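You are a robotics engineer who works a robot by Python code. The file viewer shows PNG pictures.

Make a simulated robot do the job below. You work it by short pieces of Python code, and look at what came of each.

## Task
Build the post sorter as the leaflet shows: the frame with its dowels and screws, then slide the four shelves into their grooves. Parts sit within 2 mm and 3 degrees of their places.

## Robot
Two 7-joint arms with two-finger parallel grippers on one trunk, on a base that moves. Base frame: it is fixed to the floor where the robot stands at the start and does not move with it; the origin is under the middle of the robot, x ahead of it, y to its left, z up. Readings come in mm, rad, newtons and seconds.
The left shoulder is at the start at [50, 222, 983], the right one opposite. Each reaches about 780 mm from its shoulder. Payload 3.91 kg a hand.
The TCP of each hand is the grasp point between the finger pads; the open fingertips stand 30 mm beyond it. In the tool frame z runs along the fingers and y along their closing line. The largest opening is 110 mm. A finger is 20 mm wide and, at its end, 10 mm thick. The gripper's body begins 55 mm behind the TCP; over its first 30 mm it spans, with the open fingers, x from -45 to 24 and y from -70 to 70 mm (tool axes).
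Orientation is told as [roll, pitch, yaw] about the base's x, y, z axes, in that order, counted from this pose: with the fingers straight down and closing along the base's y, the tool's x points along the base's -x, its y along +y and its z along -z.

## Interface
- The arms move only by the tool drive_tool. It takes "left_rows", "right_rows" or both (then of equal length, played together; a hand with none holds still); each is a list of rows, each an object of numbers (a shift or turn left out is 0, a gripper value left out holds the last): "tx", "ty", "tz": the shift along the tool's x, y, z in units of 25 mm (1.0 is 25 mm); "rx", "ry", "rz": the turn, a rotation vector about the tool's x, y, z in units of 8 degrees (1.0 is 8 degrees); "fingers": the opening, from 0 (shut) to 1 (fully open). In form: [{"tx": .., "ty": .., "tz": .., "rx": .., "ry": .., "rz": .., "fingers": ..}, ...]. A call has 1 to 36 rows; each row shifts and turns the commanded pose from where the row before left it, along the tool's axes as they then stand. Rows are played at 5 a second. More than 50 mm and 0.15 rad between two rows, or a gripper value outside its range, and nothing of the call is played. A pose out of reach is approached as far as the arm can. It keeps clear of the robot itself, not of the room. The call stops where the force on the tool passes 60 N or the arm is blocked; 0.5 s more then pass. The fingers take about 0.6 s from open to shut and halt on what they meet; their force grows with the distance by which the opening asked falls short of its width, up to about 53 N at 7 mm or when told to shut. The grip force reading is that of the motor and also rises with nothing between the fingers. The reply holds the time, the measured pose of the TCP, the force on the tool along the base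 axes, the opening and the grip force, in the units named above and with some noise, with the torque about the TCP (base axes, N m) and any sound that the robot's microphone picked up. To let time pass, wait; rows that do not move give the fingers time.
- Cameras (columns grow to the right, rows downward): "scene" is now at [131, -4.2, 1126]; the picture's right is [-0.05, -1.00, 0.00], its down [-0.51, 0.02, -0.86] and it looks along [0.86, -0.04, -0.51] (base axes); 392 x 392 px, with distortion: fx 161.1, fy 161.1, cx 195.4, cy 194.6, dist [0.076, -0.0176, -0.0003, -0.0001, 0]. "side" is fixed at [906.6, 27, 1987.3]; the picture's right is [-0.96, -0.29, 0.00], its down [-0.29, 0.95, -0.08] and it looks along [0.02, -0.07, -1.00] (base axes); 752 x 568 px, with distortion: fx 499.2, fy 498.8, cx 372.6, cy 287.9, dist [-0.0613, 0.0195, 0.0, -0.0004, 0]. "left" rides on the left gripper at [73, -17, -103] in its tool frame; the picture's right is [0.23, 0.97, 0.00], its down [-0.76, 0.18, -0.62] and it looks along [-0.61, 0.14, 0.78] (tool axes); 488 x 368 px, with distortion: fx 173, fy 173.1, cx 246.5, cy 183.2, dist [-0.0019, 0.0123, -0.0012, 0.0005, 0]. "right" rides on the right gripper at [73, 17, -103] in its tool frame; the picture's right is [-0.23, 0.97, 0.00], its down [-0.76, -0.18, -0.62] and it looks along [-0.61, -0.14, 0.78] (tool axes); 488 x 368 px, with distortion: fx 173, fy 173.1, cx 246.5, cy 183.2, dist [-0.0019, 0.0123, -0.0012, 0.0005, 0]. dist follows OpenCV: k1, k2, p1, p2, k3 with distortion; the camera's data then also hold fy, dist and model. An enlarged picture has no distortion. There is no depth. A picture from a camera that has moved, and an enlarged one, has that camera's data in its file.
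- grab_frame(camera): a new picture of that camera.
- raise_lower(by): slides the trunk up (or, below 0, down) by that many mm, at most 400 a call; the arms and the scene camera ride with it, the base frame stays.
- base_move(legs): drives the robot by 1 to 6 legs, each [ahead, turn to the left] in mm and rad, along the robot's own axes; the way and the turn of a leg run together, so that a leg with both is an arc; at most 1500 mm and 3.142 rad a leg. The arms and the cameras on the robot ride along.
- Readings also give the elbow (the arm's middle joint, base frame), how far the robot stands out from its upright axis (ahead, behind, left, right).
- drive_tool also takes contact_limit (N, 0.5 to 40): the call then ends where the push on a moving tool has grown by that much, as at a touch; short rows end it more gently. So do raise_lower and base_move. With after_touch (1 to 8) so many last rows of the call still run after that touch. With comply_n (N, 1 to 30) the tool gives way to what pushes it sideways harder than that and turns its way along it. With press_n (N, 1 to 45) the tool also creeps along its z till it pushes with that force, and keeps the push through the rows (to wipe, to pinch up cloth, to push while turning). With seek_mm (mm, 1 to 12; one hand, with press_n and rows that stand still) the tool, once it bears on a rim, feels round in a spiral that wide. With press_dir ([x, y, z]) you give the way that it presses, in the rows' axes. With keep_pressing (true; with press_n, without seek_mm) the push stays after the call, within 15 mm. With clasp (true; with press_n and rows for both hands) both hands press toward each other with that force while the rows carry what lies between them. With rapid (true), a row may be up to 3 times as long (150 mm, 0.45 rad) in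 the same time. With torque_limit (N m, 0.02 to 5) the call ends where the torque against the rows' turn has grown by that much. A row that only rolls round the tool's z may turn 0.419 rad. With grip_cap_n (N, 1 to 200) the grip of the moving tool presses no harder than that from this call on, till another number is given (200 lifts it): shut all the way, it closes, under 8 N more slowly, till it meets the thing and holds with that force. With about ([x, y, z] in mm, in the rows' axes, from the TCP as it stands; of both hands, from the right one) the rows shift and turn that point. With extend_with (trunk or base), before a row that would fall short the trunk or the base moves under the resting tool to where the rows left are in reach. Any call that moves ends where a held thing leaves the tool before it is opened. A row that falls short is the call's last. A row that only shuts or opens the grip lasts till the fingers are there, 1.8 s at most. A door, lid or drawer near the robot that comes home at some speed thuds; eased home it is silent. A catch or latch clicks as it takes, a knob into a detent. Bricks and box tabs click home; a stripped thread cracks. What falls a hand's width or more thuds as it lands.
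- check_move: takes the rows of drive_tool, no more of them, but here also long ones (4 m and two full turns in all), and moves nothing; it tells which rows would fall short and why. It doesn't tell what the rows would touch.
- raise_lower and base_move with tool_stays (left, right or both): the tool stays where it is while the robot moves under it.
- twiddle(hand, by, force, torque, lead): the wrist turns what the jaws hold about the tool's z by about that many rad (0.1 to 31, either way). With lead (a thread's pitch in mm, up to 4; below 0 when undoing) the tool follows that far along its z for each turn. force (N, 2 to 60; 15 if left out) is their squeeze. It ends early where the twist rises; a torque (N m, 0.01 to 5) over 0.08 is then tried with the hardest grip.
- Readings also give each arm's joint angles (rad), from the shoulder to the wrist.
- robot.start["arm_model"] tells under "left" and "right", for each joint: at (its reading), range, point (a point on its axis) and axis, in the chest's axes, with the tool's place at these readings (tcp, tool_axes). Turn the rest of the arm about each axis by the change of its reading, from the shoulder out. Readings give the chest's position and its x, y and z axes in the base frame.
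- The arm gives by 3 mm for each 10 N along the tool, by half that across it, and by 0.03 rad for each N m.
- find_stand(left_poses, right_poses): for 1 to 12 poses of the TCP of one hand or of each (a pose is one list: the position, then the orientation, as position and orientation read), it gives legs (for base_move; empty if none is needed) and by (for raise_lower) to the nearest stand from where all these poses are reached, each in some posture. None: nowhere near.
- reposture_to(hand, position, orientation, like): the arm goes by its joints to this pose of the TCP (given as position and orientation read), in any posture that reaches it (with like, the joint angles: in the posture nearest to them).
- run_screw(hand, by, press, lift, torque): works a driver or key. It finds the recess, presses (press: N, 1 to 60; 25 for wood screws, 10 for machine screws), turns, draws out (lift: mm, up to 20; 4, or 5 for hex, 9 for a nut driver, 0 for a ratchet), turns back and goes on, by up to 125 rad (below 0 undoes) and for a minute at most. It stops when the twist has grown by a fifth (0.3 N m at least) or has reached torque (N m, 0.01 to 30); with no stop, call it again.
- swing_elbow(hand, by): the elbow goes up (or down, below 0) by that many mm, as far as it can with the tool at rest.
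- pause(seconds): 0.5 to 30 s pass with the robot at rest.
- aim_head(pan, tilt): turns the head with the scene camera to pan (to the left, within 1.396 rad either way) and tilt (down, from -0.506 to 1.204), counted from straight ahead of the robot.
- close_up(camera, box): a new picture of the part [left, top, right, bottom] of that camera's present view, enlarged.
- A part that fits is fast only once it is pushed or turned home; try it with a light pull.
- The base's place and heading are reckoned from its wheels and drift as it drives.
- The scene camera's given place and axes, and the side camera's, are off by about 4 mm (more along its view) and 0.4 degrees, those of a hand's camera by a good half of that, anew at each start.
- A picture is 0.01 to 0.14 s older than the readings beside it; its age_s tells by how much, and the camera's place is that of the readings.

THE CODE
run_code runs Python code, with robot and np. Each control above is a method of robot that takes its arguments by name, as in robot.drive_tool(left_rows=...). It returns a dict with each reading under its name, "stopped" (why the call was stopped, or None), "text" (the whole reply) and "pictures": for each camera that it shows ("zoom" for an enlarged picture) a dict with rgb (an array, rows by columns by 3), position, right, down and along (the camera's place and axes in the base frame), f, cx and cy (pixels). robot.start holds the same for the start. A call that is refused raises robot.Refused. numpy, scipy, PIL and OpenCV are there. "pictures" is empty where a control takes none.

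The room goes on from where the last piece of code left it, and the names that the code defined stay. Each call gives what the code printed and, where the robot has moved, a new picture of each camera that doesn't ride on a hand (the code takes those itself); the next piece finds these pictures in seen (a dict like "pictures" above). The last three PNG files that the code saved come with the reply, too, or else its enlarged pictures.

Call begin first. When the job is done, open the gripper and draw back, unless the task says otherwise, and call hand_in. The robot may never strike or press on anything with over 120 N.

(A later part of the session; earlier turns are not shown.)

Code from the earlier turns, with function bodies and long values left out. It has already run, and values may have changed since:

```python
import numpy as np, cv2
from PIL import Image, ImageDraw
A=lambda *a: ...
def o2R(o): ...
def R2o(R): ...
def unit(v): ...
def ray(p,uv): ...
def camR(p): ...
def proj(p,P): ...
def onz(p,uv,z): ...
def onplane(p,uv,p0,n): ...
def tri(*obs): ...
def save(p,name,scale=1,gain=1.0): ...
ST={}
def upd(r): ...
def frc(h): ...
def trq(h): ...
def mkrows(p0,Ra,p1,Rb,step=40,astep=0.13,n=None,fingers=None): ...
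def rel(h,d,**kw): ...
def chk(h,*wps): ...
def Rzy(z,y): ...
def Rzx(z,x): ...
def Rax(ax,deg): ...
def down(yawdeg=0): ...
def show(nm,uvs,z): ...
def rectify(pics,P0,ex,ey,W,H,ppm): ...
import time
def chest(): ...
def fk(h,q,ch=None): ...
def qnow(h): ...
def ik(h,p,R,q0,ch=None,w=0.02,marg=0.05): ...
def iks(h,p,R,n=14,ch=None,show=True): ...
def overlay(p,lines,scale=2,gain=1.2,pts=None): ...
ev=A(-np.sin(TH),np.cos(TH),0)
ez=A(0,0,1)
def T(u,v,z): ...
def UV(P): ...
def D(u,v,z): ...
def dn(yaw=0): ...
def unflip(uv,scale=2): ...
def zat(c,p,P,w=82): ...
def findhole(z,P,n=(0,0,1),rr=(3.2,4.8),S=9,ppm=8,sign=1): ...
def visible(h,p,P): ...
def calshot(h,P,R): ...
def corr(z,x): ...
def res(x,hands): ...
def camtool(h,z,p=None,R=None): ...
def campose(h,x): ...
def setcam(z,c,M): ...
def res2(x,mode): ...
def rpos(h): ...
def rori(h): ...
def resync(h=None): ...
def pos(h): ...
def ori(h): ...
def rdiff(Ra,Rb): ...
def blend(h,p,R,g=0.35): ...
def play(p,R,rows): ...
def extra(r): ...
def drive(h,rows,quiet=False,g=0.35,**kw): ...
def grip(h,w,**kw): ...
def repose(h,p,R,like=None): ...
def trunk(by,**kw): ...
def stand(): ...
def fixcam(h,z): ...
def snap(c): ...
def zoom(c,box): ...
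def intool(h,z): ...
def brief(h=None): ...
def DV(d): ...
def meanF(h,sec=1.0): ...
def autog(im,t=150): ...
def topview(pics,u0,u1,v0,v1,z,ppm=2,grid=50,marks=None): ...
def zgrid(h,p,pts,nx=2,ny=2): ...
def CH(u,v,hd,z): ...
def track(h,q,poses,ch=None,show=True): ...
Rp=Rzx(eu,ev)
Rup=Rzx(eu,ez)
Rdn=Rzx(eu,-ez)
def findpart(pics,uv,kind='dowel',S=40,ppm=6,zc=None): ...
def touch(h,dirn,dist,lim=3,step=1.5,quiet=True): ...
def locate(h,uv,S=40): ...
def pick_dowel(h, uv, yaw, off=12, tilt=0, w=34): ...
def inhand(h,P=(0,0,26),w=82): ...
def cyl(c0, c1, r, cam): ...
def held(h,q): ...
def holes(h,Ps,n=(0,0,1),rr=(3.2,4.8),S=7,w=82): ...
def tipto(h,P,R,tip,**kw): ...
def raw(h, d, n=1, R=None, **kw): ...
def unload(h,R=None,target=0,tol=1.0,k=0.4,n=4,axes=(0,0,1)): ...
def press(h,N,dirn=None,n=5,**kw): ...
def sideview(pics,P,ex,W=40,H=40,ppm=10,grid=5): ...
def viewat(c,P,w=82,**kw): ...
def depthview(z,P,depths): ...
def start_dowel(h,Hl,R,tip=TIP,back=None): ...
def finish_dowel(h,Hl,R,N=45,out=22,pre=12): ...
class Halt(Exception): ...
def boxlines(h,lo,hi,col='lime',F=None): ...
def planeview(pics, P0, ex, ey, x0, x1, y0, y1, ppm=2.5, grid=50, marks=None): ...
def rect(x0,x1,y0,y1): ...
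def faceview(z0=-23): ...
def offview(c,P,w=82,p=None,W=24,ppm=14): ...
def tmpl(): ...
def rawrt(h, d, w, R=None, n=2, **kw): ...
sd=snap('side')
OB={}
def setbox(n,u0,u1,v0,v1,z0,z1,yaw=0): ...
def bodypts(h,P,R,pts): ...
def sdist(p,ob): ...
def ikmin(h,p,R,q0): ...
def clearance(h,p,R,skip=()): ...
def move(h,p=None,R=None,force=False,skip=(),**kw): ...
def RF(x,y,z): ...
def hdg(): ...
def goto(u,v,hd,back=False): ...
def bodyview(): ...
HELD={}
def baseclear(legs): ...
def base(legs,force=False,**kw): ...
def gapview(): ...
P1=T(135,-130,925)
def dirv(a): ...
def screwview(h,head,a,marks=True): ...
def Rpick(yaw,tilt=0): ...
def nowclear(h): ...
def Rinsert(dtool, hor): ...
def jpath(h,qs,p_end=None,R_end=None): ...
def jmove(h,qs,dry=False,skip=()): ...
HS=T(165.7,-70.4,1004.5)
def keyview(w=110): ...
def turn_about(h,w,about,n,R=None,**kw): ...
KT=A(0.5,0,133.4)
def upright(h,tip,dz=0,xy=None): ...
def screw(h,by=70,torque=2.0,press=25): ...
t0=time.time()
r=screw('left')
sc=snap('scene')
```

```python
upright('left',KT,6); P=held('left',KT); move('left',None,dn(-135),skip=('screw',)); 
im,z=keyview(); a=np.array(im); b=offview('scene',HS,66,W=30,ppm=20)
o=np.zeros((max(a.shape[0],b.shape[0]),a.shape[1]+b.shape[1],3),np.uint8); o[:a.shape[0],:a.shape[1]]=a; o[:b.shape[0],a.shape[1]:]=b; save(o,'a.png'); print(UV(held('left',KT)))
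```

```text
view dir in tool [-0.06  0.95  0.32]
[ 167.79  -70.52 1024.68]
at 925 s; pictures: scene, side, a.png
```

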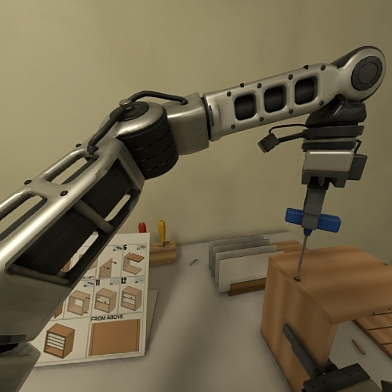

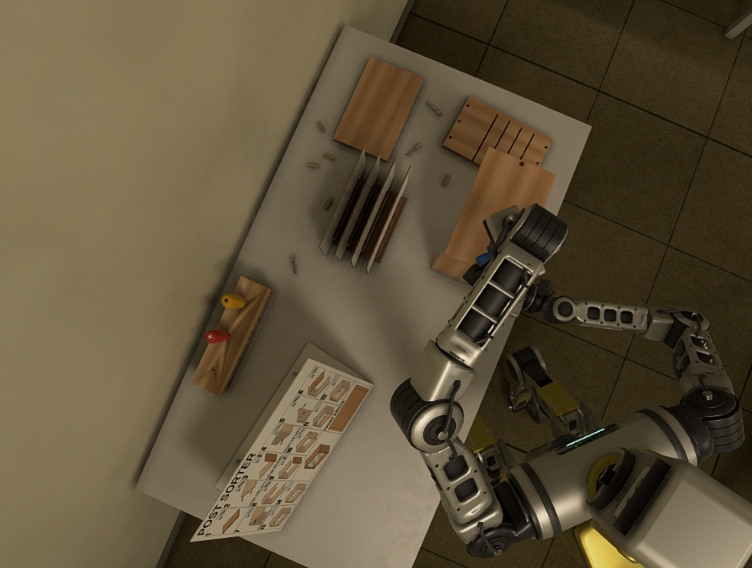

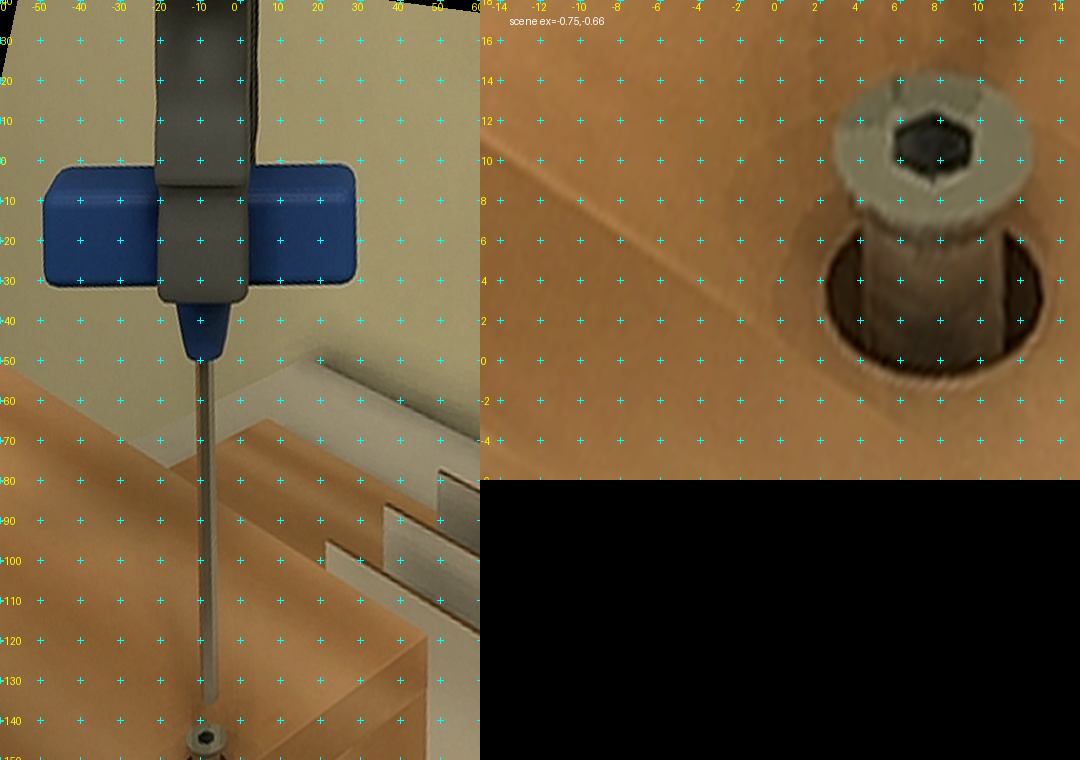

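```python
def reseat(h,P,depth):
    global KT
    R=Rzx(-ez,ori(h)[:,0]); tipto(h,P+ez*(UV(held(h,KT))[2]-P[2]),R,KT,skip=('screw',)); touch(h,-ez,UV(held(h,KT))[2]-P[2]+8,lim=3); z0=rpos(h)[2]; print('length',z0-P[2])
    grip(h,0,grip_cap_n=6); upd(robot.pause(seconds=0.7))
    raw(h,-ez*(depth+2.5),int(depth),R); print(meanF(h,0.5)); grip(h,0,grip_cap_n=200); unload(h,R,k=0.3,tol=1.5)
    KT=A(KT[0],KT[1],rpos(h)[2]-P[2]); print('length',KT[2]); raw(h,ez*15,3,R); HELD[h]=[KT]
KT=A(0.5,0,137.5); HD=held('left',KT); HD[2]=HS[2]+7.3; HD=T(166.6,-71.3,HD[2])
reseat('left',T(190,-71,HS[2]+0.5),11)
tipto('left',HD+ez*5,dn(-135),KT,step=8,skip=('screw',)); upd(robot.pause(seconds=0.5))
im,z=keyview(); a=np.array(im); b=offview('scene',HS+ez*7,66,W=30,ppm=20)
def sbs(*ims):
    ims=[np.array(i) for i in ims]; o=np.zeros((max(i.shape[0] for i in ims),sum(i.shape[1] for i in ims),3),np.uint8); x=0
    for i in ims: o[:i.shape[0],x:x+i.shape[1]]=i[...,:3]; x+=i.shape[1]
    return o
save(sbs(a,b),'a.png',0.8)
```

```text
length 136.79999999999995
[-0.06 -0.02  8.88]
length 127.29999999999995
view dir in tool [-0.07  0.93  0.35]
at 939 s; pictures: scene, side, a.png
```

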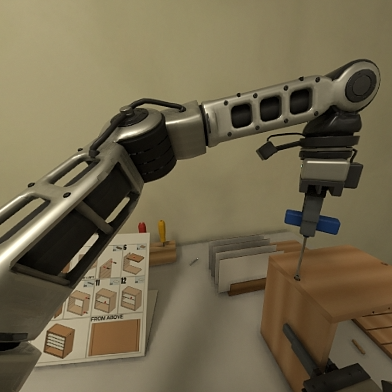

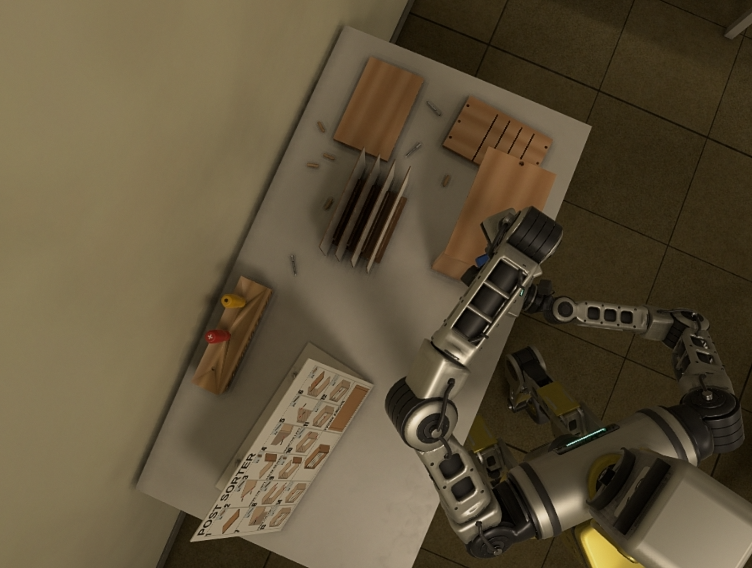

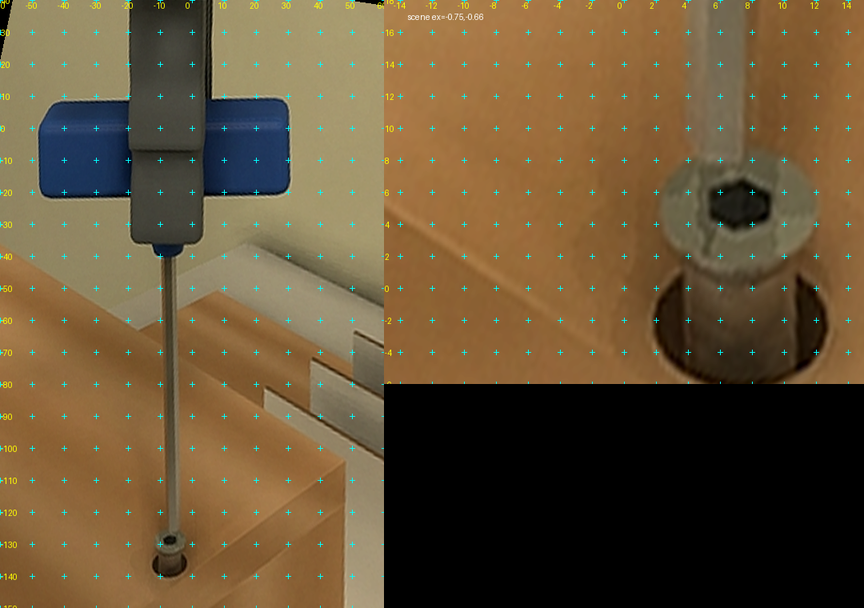

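```python
KT=A(1.3,0,KT[2]); raw('left',D(-0.75,-0.66,0)*1.2+ez*1.5,2)
r=screw('left')
save(offview('scene',HS,66,W=30,ppm=16),'a.png'); brief('right')
```

```text
turned 6.266 in 50 s; stop: None [] [] tip [ 165.6  -74.2 1013. ] z [-0.    0.01 -1.  ] T [0.01 0.01 0.01]
right uvz [134.1 -71.1 882.5] z-> [1.0, -0.006, 0.028] F [-0.9  0.4 -4.1] T [ 0.38  0.02 -0.02] w 14.7 g 52.7 q [ 0.4   0.61 -1.05  1.96  2.27  0.29  1.51]
at 989 s; pictures: scene, side, a.png
```

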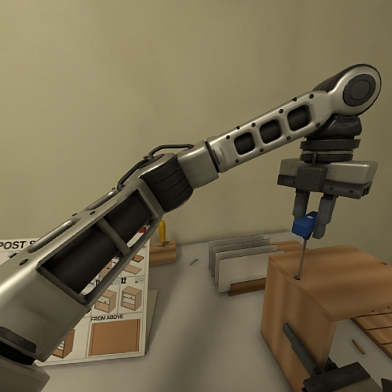

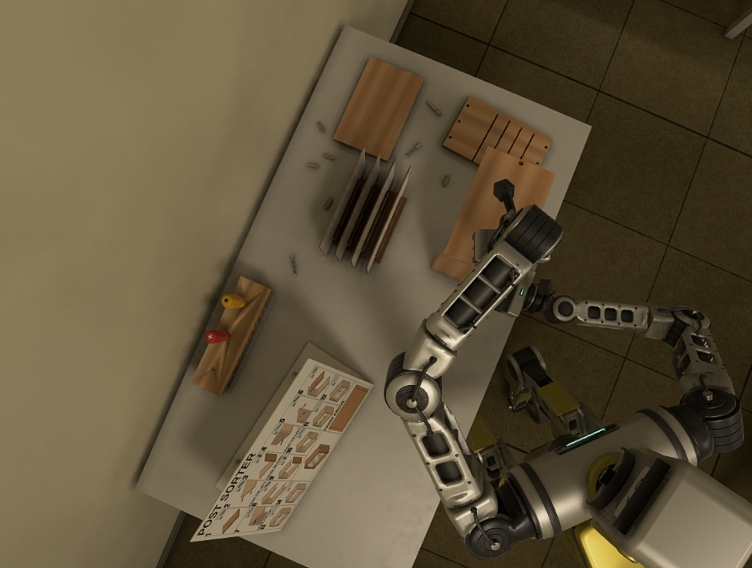

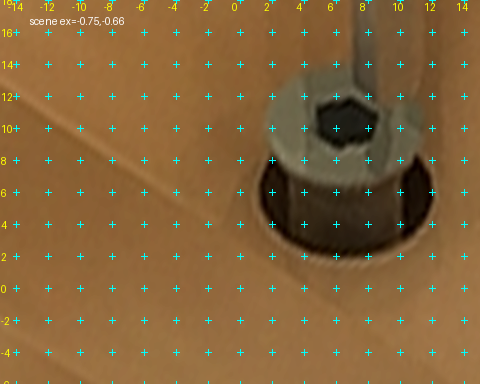

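```python
def findhead(h,P,yaw=0):
    # look at a screw head from 30 mm aside, return its place on the plane of P
    R=dn(yaw); tipto(h,A(*held(h,KT)[:2],P[2]+10),Rzx(-ez,ori(h)[:,0]),KT); 
    sg=1 if h=='left' else -1
    tipto(h,P+ez*10+R[:,1]*28*sg,R,KT,skip=('screw',)); upd(robot.pause(seconds=0.5))
    p=snap(h); z=zat(h,p,P); Y,r,sco,im=findhole(z,P,rr=(1.8,2.3),S=6); print('head',UV(Y),round(r,2),round(sco,2)); return Y,autog(im)
HD=T(166,-72,HS[2]+5.5); Y,im=findhead('left',HD,-135)
tipto('left',Y+ez*5,dn(-135),KT,step=8,skip=('screw',)); upd(robot.pause(seconds=0.5)); a=offview('scene',HS+ez*5,66,W=30,ppm=14)
tipto('left',Y+ez*5,dn(-45),KT,skip=('screw',)); upd(robot.pause(seconds=0.5)); b=offview('scene',HS+ez*5,66,W=30,ppm=14)
save(sbs(im,a,b),'a.png')
```

```text
head [ 167.78  -72.37 1010.  ] 2.0 0.97
at 999 s; pictures: scene, side, a.png
```

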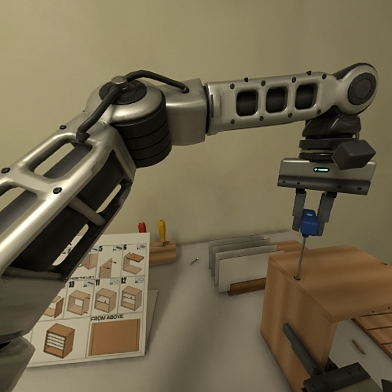

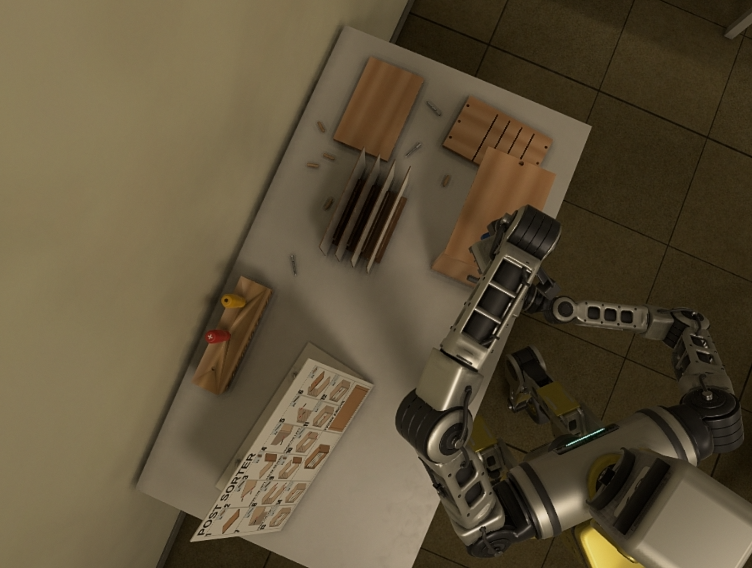

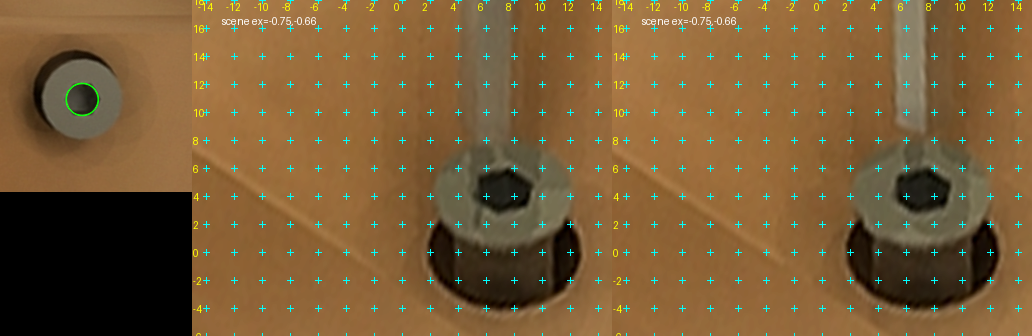

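```python
r=screw('left',torque=2.5)
save(offview('scene',HS,66,W=30,ppm=16),'a.png'); brief('right')
```

```text
turned 7.749 in 65 s; stop: None [] [] tip [ 165.8  -71.9 1006.7] z [-0.01  0.01 -1.  ] T [-0.02  0.02 -0.01]
right uvz [134.6 -70.9 881.4] z-> [0.999, -0.008, 0.031] F [ 0.8 -1.7 -5. ] T [ 0.38 -0.06 -0.04] w 14.7 g 53.2 q [ 0.4   0.61 -1.04  1.96  2.26  0.29  1.52]
at 1064 s; pictures: scene, side, a.png
```

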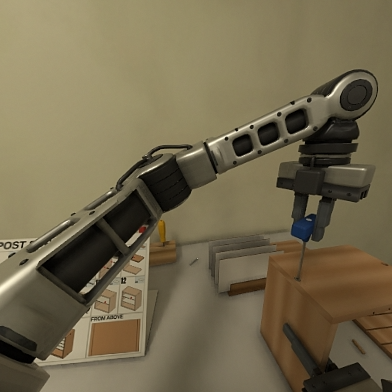

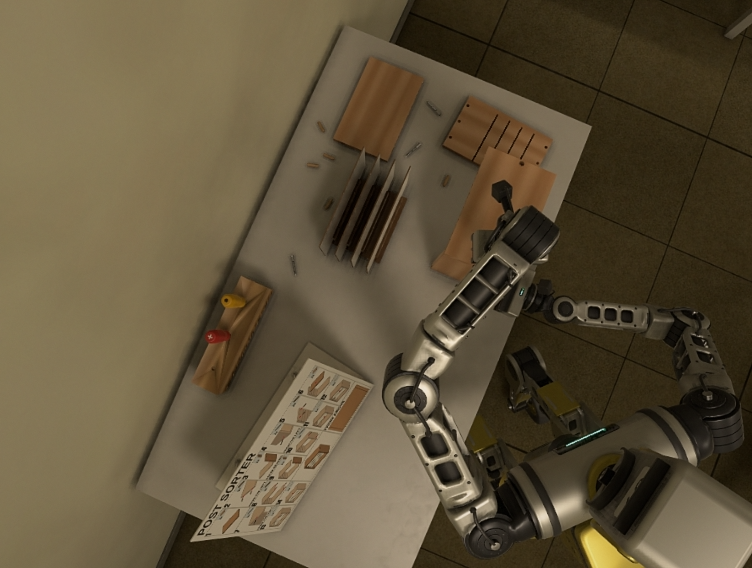

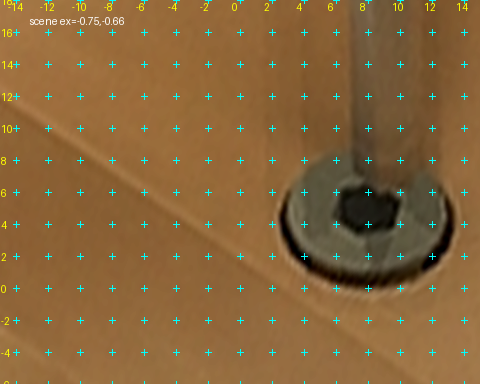

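```python
upright('left',KT,3); raw('left',D(0.75,0.66,0)*0.8,2)
r=screw('left',by=8,torque=2.5); print(r['text'].split('\n')[-4:])
save(offview('scene',HS,66,W=30,ppm=16),'a.png'); brief()
```

```text
turned 1.379 in 19 s; stop: the grip bears no more twist [] [] tip [ 166.7  -73.5 1002.4] z [ 0.01 -0.03 -1.  ] T [0.11 0.09 0.03]
['head pan, tilt: [0.548, 0.3]', 'stops so far: 3', 'turned: 1.379', 'stopped: the grip bears no more twist']
left uvz [ 165.6  -71.2 1129.7] z-> [0.008, -0.028, -1.0] F [-1.1  0.2  2.1] T [0.1  0.1  0.03] w 21.2 g 49.5 q [ 2.08  0.2  -1.62  1.23  2.01 -1.76  0.23]
right uvz [134.6 -71.2 881.6] z-> [1.0, -0.002, 0.031] F [ 0.6 -0.  -3.3] T [ 0.51 -0.11  0.06] w 14.7 g 53.1 q [ 0.41  0.61 -1.05  1.96  2.27  0.29  1.52]
at 1085 s; pictures: scene, side, a.png
```

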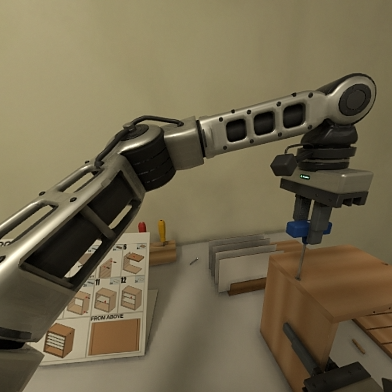

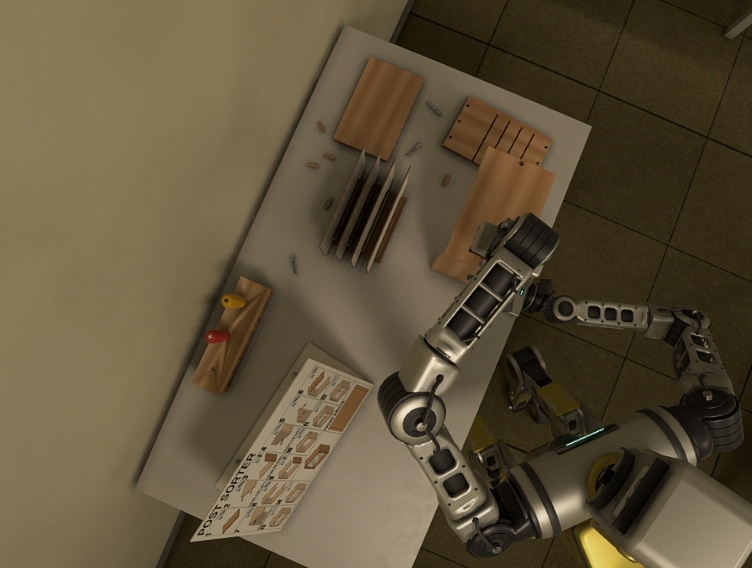

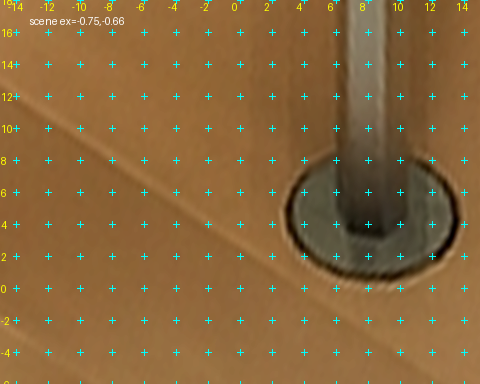

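```python
raw('left',-ez*3,2); print(meanF('left',0.5))
y0=rori('left').copy()
def twist(h,da,n=2,**kw):
    r=upd(robot.drive_tool(**{h+'_rows':[dict(rz=float(da/n/np.radians(8)))]*n+[{}]*2},**kw)); resync(h); return r
for i in range(9):
    r=twist('left',0.06); print(i,'ang %.3f'%(-rdiff(y0,rori('left'))[2]),'Tz',trq('left')[2],'w',ST['left_grip_width'],'g',ST['left_grip_force'],'F',DV(frc('left')),'right Tz',trq('right')[2],extra(r))
    if ST['left_grip_width']>23.5 or abs(trq('left')[2])>2: break
```

```text
[0.11 0.61 6.64]
0 ang 0.050 Tz 0.27 w 21.2 g 49.6 F [0.15 1.33 9.4 ] right Tz -0.41 []
1 ang 0.082 Tz 1.17 w 21.2 g 49.2 F [-1.62  1.03  7.2 ] right Tz -0.99 []
2 ang 0.125 Tz 1.58 w 21.2 g 49.7 F [-0.98 -1.12  7.7 ] right Tz -1.43 []
3 ang 0.174 Tz 1.78 w 21.3 g 49.6 F [-0.64  0.33  8.9 ] right Tz -1.59 []
4 ang 0.232 Tz 1.85 w 21.7 g 52.3 F [-2.14  0.26  7.5 ] right Tz -1.74 []
5 ang 0.292 Tz 1.94 w 22.5 g 53.3 F [-1.02 -0.82  6.1 ] right Tz -1.75 []
6 ang 0.350 Tz 1.88 w 23.1 g 53.2 F [-1.48 -0.27  6.3 ] right Tz -1.88 []
7 ang 0.411 Tz 1.95 w 23.5 g 52.7 F [-2.58 -0.29  6.3 ] right Tz -1.9 []
8 ang 0.467 Tz 2.16 w 23.7 g 53.3 F [-3.54 -0.7   6.7 ] right Tz -2.14 []
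at 1095 s; pictures: scene, side
```

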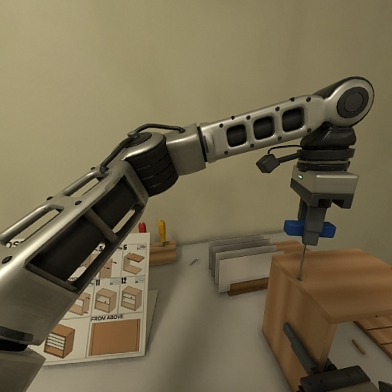

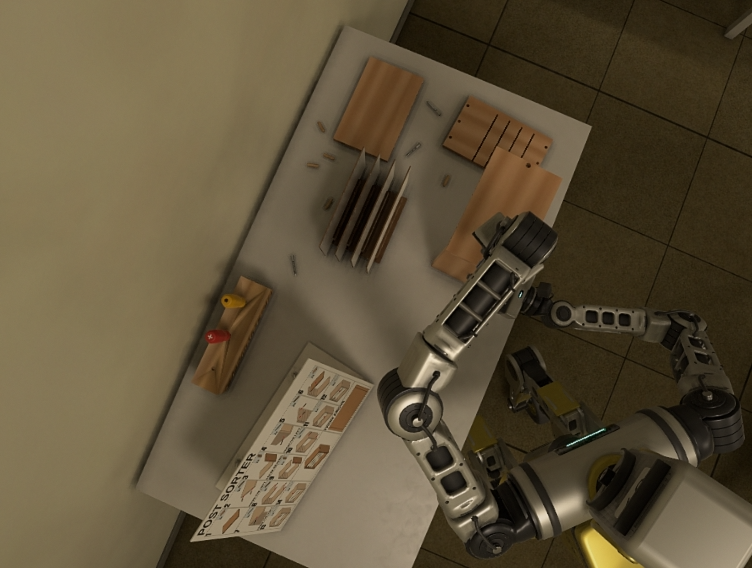

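```python
def unwind(h):
    for i in range(14):
        t=trq(h)[2]
        if abs(t)<0.15: break
        twist(h,-np.clip(t*0.07,-0.08,0.08))
    print('unwound',i,trq(h),ST[h+'_grip_width'])
unwind('left'); unload('left',k=0.3,axes=(1,1,1))
raw('left',ez*8,8,contact_limit=12); raw('left',ez*20,2); brief()
Y,im=findhead('left',T(166.5,-72,HS[2]+1),-135)
im2,z=keyview(); save(sbs(im,offview('scene',HS,66,W=30,ppm=16),im2),'a.png',0.8)
```

```text
unwound 5 [0.27 0.07 0.01] 21.5
left uvz [ 165.   -70.4 1156.3] z-> [0.006, -0.027, -1.0] F [-0.3 -0.5 -1.4] T [-0.03  0.01 -0.04] w 21.5 g 48.7 q [ 2.09  0.17 -1.57  1.15  2.   -1.83 -0.04]
right uvz [134.7 -71.8 882.7] z-> [0.999, -0.006, 0.035] F [-1.   0.3 -2.7] T [ 0.35 -0.19 -0.03] w 14.7 g 52.9 q [ 0.39  0.61 -1.04  1.96  2.25  0.29  1.52]
head [ 166.36  -72.   1005.5 ] 2.01 0.95
view dir in tool [-0.06  0.94  0.33]
at 1108 s; pictures: scene, side, a.png
```

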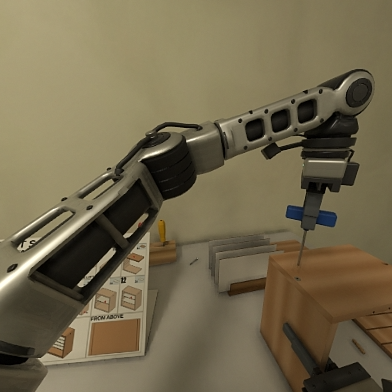

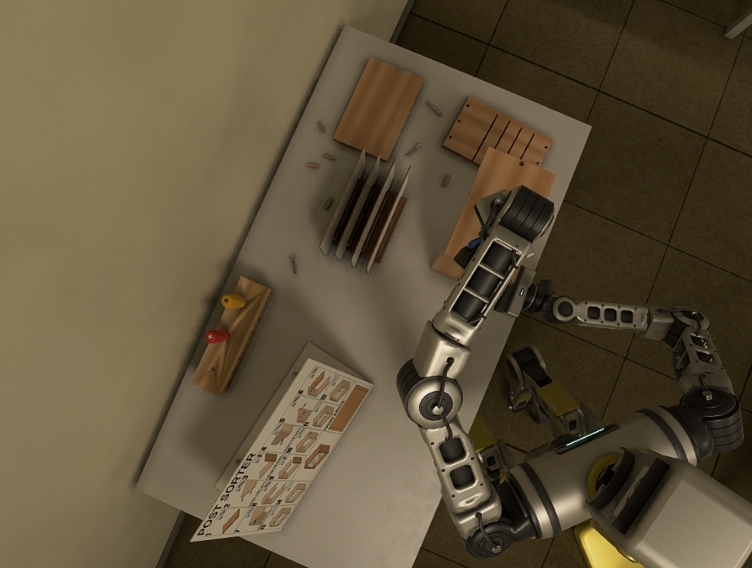

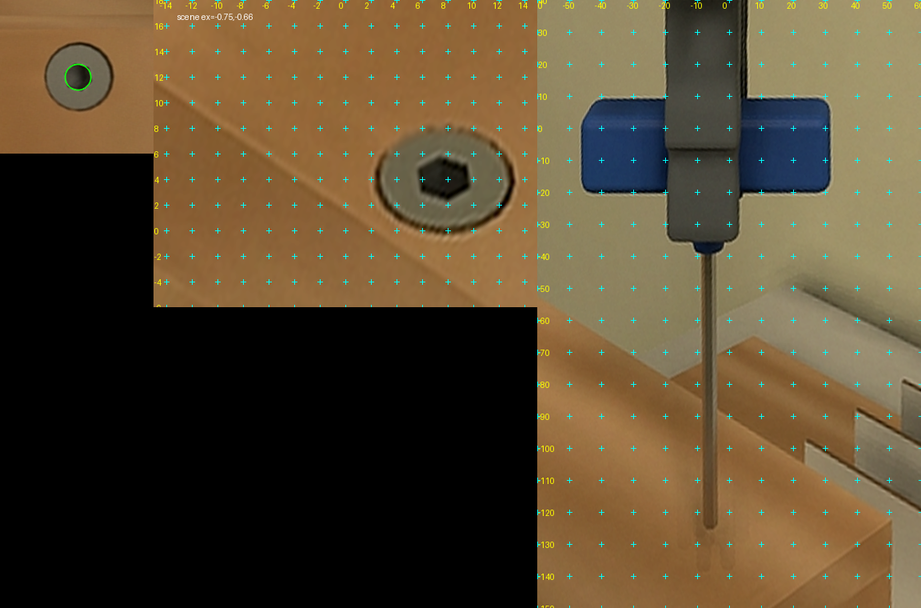

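```python
KT=A(1.5,0,126.8)
move('left',T(200,0,1165),dn(-90)); move('left',T(300,150,1160),dn(-45)); move('left',T(340,330,1170),Rax(ev,-10)@dn(-10)); brief('left')
for k in('screw','w_bot','w_side'): OB.pop(k,None)
raw('right',ez*30,5); resync('right'); print(meanF('right'),DV(trq('right')))
move('right',P1,Rup,step=15); move('right',P1,Rp,astep=0.06); move('right',P1,Rdn,astep=0.06); brief('right')
HELD['right']=[A(x,y,z) for x,y in[(125,-8),(125,232),(109,232),(-131,0),(125,110)] for z in(-43,107)]
print(UV(held('right',HELD['right'])).round())
sd=snap('side'); print(UV(onz(sd,[(727,37),(751,12)],0)),UV(onz(sd,[(751,12)],700)))
upd(robot.aim_head(pan=-0.5,tilt=0.45)); scR=snap('scene'); save(scR,'a.png',2,1.2)
```

```text
Traceback (most recent call last):
  File "code107", line 3, in <module>
    move('left',T(200,0,1165),dn(-90)); move('left',T(300,150,1160),dn(-45)); move('left',T(340,330,1170),Rax(ev,-10)@dn(-10)); brief('left')
                                                                              ~~~~^^^^^^^^^^^^^^^^^^^^^^^^^^^^^^^^^^^^^^^^^^^^
  File "code64", line 50, in move
    return _move(h,p,R,**kw)
  File "code47", line 11, in move
    if 'every row is in reach' not in t: raise Halt(h+' '+str(UV(p).round())+' '+t)
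                                         ^^^^^^^^^^^^^^^^^^^^^^^^^^^^^^^^^^^^^^^^^^
Halt: left [ 340.  330. 1170.] left hand would fall short: row 5 (row 5: joint 1, 6 at its end (1 is at the shoulder); short by 32.0 mm and 0.105 rad; another posture of the arm reaches the last pose; with extend_with the robot looks for a place from which the rows are in reach)
at 1112 s; pictures: scene, side
```

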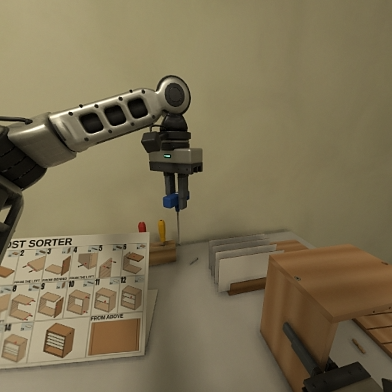

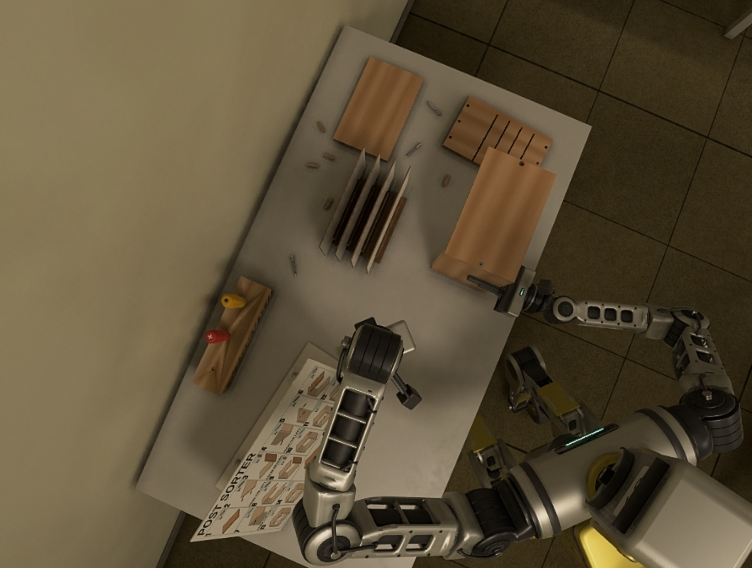

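```python
for k in('screw','w_bot','w_side'): OB.pop(k,None)
raw('right',ez*30,5); resync('right'); print(meanF('right'),DV(trq('right')))
move('right',P1,Rup,step=15); move('right',P1,Rp,astep=0.06); move('right',P1,Rdn,astep=0.06); brief('right')
HELD['right']=[A(x,y,z) for x,y in[(125,-8),(125,232),(109,232),(-131,0),(125,110)] for z in(-43,107)]
print(UV(held('right',HELD['right'])).round().tolist())
sd=snap('side'); print(UV(onz(sd,[(727,37),(751,12)],0)),UV(onz(sd,[(751,12)],700)))
upd(robot.aim_head(pan=-0.4,tilt=0.45)); scR=snap('scene'); save(scR,'a.png',2,1.2)
```

```text
[-0.05  0.02 -7.35] [ 0.41  0.23 -0.01]
right uvz [ 136.6 -128.6  926.6] z-> [1.0, 0.003, 0.003] F [ 1.4  0.3 -7.2] T [-0.41  0.22  0.04] w 14.7 g 53.5 q [ 1.36  0.78 -1.98  1.99  2.15  0.68 -0.83]
[[93.0, -137.0, 800.0], [243.0, -137.0, 801.0], [92.0, 103.0, 801.0], [242.0, 103.0, 801.0], [92.0, 103.0, 817.0], [242.0, 103.0, 817.0], [92.0, -130.0, 1057.0], [242.0, -130.0, 1057.0], [93.0, -19.0, 801.0], [243.0, -19.0, 801.0]]
[[ -602.66 -1618.7      0.  ]
 [ -664.3  -1774.04     0.  ]] [ -317.95 -1104.14   700.  ]
at 1129 s; pictures: scene, side, a.png
```

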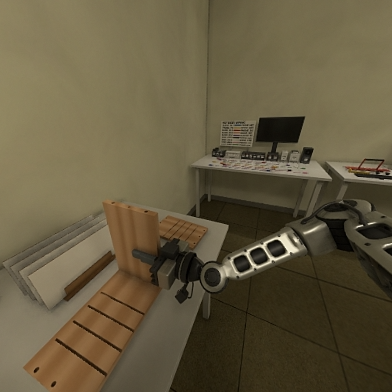

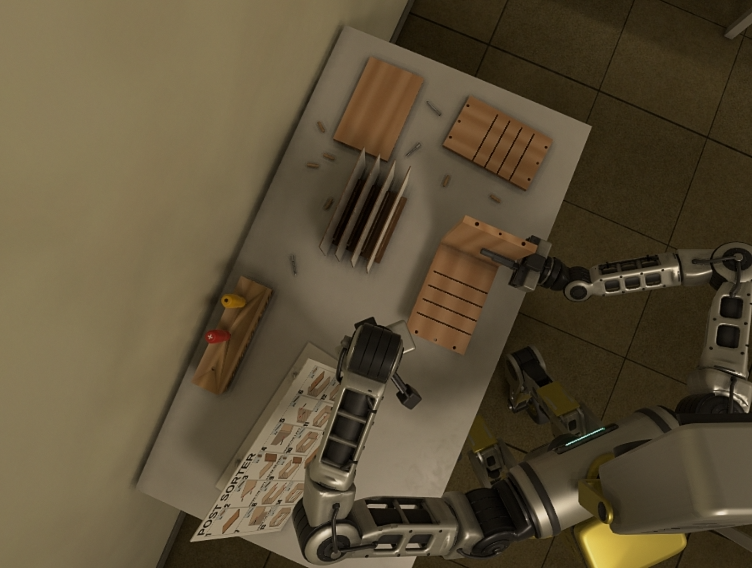

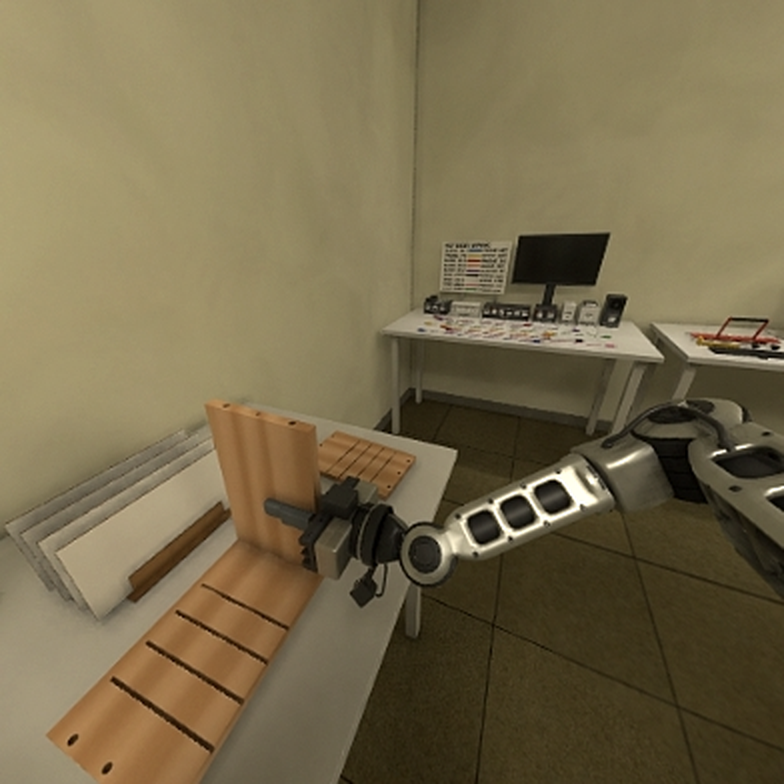

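```python
setbox('sideB',85,332,-512,-336,750,766); setbox('tableR',-1500,700,-2300,-1560,0,1200)
base([[-130,0]]); goto(-290,-20,0); brief()
upd(robot.aim_head(pan=0.0,tilt=0.65))
RL=Rzx(ev,-ez)
Pl=T(247,-56,875+30)
chk('right',(T(230,-120,925),Rzx(D(1,0.5,0),-ez)),(Pl,RL),(Pl-ez*30,RL),(Pl-ez*30-ev*85,RL))
```

```text
stand uv [-292.  -14. 1107.] heading 0.6
left uvz [ 111.7  267.  1159.1] z-> [-0.002, -0.003, -1.0] F [-0.2 -0.1 -0.2] T [0.05 0.02 0.  ] w 21.5 g 48.8 q [ 2.35  0.9  -1.83  1.61  2.07 -1.91  0.73]
right uvz [192.8 -48.3 925.2] z-> [0.705, 0.709, 0.0] F [-0.2 -0.6 -8.5] T [-0.48 -0.11 -0.02] w 14.7 g 52.6 q [ 1.36  0.78 -1.97  1.99  2.15  0.68 -0.84]
every row is in reach
at 1141 s; pictures: scene, side
```

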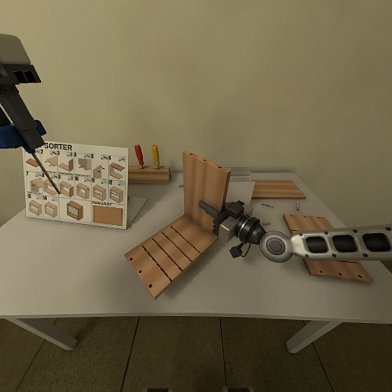

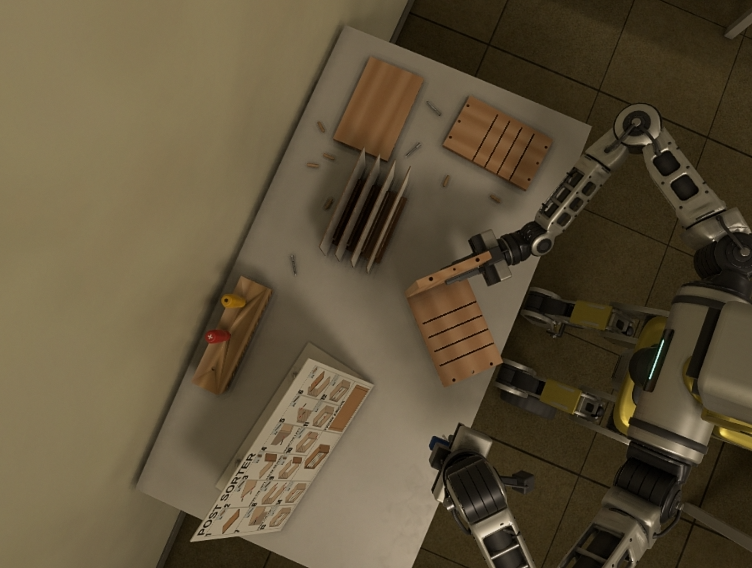

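```python
Pl=T(252,-26,875)
move('right',T(230,-50,925),Rzx(D(0.5,1,0),-ez),astep=0.08,step=20); move('right',Pl+ez*30,RL,astep=0.08,step=20); move('right',Pl+ez*8,RL,step=10)
print(touch('right',-ez,16,lim=4,step=1)); print(meanF('right'),DV(trq('right'))); print(unload('right',RL)); brief('right')
grip('right',44); HELD['right']=[]; resync('right')
move('right',pos('right')-ev*85+ez*8,RL,step=15); 
setbox('w_bot',244,260,-69,81,750,1006); setbox('w_side',20,260,-69,81,750,766)
move('right',T(230,-200,960),Rzx(D(0,1,-0.6),-ez)); brief('right')
pr=snap('right'); topview([pr],-30,320,-130,150,765.5,2,50).save('a.png')
```

```text
True
[ 0.41  0.8  -2.36] [-0.37 -0.35  0.02]
[-0.    0.    0.27]
right uvz [250.7 -25.4 873. ] z-> [0.002, 1.0, -0.003] F [-1.5  0.8  0.1] T [-0.45 -0.29 -0.05] w 14.7 g 53.2 q [ 1.37  0.34 -2.18  0.9   0.63  1.15  0.87]
right uvz [ 228.8 -200.1  958.2] z-> [0.005, 0.856, -0.516] F [ 0.4 -0.1  0.4] T [-0.03  0.01  0.02] w 43.7 g 0.0 q [ 1.85  0.84 -2.21  1.32 -0.13  1.07  1.43]
at 1157 s; pictures: scene, side, a.png
```

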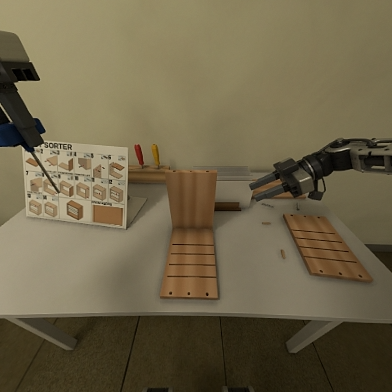

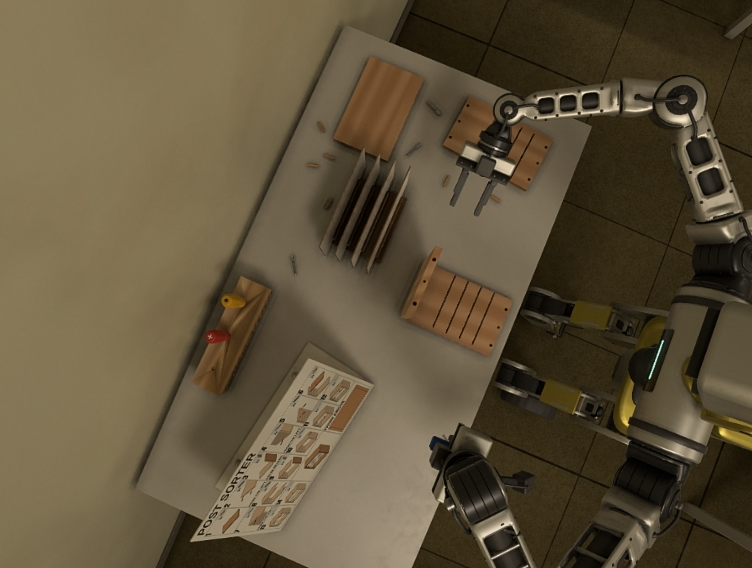

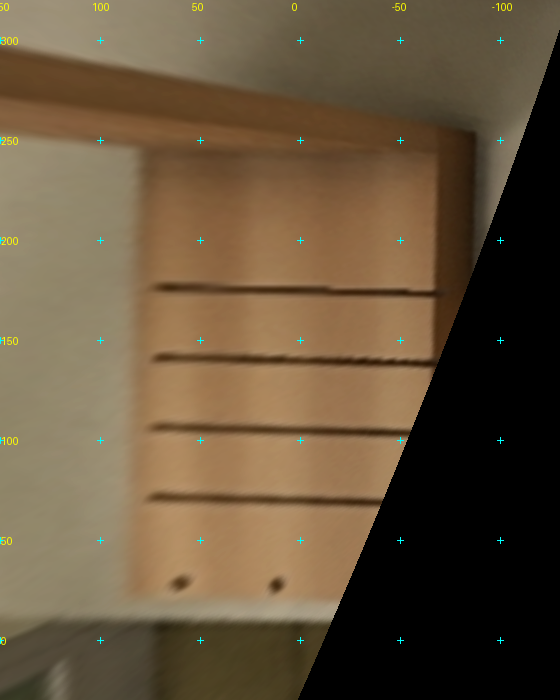

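```python
print(qnow('right'))
o=iks('right',T(175,-292,860),dn(180)); print()
o2=iks('right',T(0,-36,815),Rup)
```

```text
[ 1.85  0.84 -2.21  1.32 -0.13  1.07  1.43]
q [ 1.57  0.95 -1.76  1.67 -1.59  1.39  0.73] margin 0.62 elbow [ 474. -522. 1102.]
q [ 1.45  0.96 -1.58  1.67  1.49 -1.47 -2.42] margin 0.54 elbow [ 471. -523. 1082.]
q [-1.05  2.42  0.6   1.67 -1.17  0.97  0.64] margin 0.10 elbow [ 499. -480. 1207.]

q [-0.07  0.34 -1.32  1.97 -1.55 -1.34 -1.63] margin 0.54 elbow [ 285. -351.  818.]
q [-0.26  0.28 -1.13  1.97  1.47  1.15  1.52] margin 0.54 elbow [ 238. -329.  821.]
q [-0.61  0.03 -0.78  1.97 -2.04 -0.73 -1.47] margin 0.43 elbow [ 153. -250.  853.]
at 1157 s; pictures: none, as the robot has not moved
```

```python
jmove('right',[o[0][0]])
oo=pick_dowel('right',(162,-292),183); oo.save('b.png')
z=inhand('right',(-12,0,26)); overlay(z,cyl((2,0,26.3),(-28,0,26.3),4,z['position']),scale=1,gain=1.8).transpose(Image.ROTATE_180).save('a.png'); brief('right')
```

```text
jmove 19 rows; box [ 161. -292.  859.] [ 219. -200.  950.] near {}
 -> [ 1.86  0.88 -2.17  1.66 -1.41  1.18  0.7 ] wanted [ 1.57  0.95 -1.76  1.67 -1.59  1.39  0.73]
dowel [ 151.96 -288.6 ] -11.387880564506258 (np.float64(33.0), np.float64(8.2))
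  near: right [ 164. -291.  794.] {('finger', 'sideB'): 2}
dowel [ 151.48 -289.34] -11.733009342026053 (np.float64(34.0), np.float64(8.4))
touch True [ 162.06 -291.41  779.6 ]
w 6.0 F [-0.3 -0.5  0.5]
w 6.0
right uvz [ 162.2 -290.9  820.1] z-> [-0.001, 0.001, -1.0] F [ 0.2 -0.1 -0.1] T [0.04 0.   0.01] w 6.0 g 53.6 q [ 1.76  0.9  -2.14  1.7  -1.5   1.14  0.95]
at 1167 s; pictures: scene, side, b.png, a.png
```

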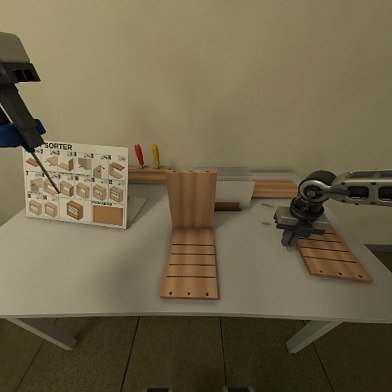

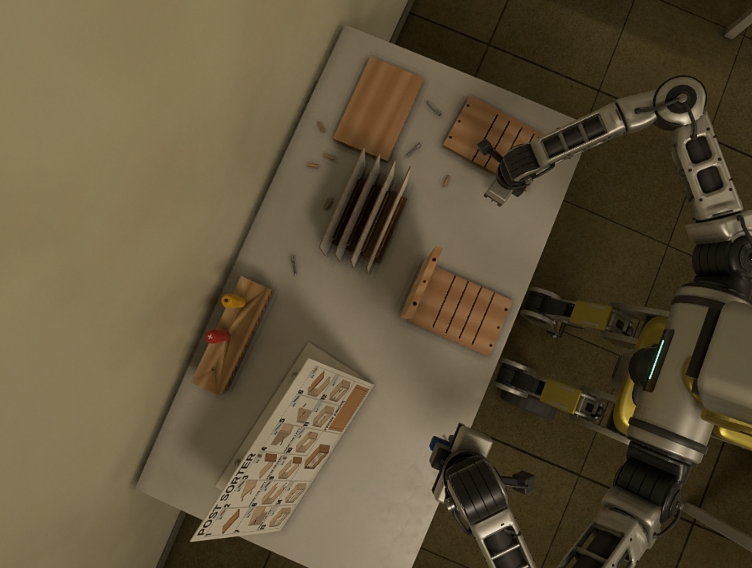

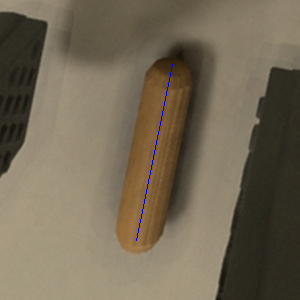

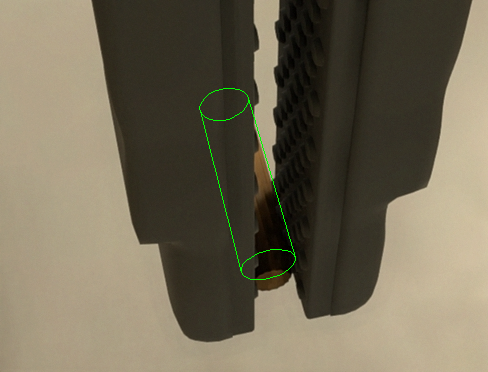

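```python
HELD['right']=[A(-28,0,26)]
Rv=Rup@Rax([0,1,0],-40); Pv=T(10,-15,850)
move('right',T(140,-250,880),dn(175))
o=iks('right',Pv,Rv); print(qnow('right'))
for q,_,_ in o[:2]: jmove('right',[q],dry=True); track('right',q,[(T(-30,10,830),Rup),(T(0,-36,800),Rup),(T(2,60,800),Rup)])
```

```text
q [-0.05  0.02 -1.1   2.29 -0.79 -1.69 -2.38] margin 0.22 elbow [ 304. -260.  807.]
q [-0.23 -0.08 -1.    2.29  2.25  1.53  0.62] margin 0.22 elbow [ 257. -225.  816.]
q [ 1.6  -0.09 -2.15  2.29 -2.47  1.83  2.52] margin 0.17 elbow [ 608. -258. 1104.]
[ 1.87  0.89 -2.08  1.85 -1.46  1.27  0.99]
jmove 44 rows; box [   4. -231.  837.] [138. 132. 987.] near {}
   q [-0.21  0.17 -1.3   1.92 -1.69 -1.29 -1.7 ] err 0.0 marg 0.57 (j2) elbow [-298. -268.  814.]
   q [-0.2   0.3  -1.18  1.92 -1.65 -1.21 -1.57] err 0.0 marg 0.59 (j4) elbow [-291. -306.  820.]
   q [-0.1   0.01 -1.29  1.64 -1.65 -1.3  -1.61] err 0.0 marg 0.41 (j2) elbow [-265. -218.  809.]
jmove 60 rows; box [-148. -230.  850.] [ 119.  -15. 1118.] near {}
   q [-0.27  0.15 -1.25  1.92  1.41  1.23  1.45] err 0.0 marg 0.56 (j2) elbow [-313. -263.  817.]
   q [-0.26  0.27 -1.12  1.92  1.45  1.14  1.58] err 0.0 marg 0.59 (j4) elbow [-307. -299.  822.]
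   q [-0.15 -0.01 -1.24  1.64  1.44  1.24  1.54] err 0.0 marg 0.39 (j2) elbow [-279. -214.  810.]
at 1168 s; pictures: scene, side
```

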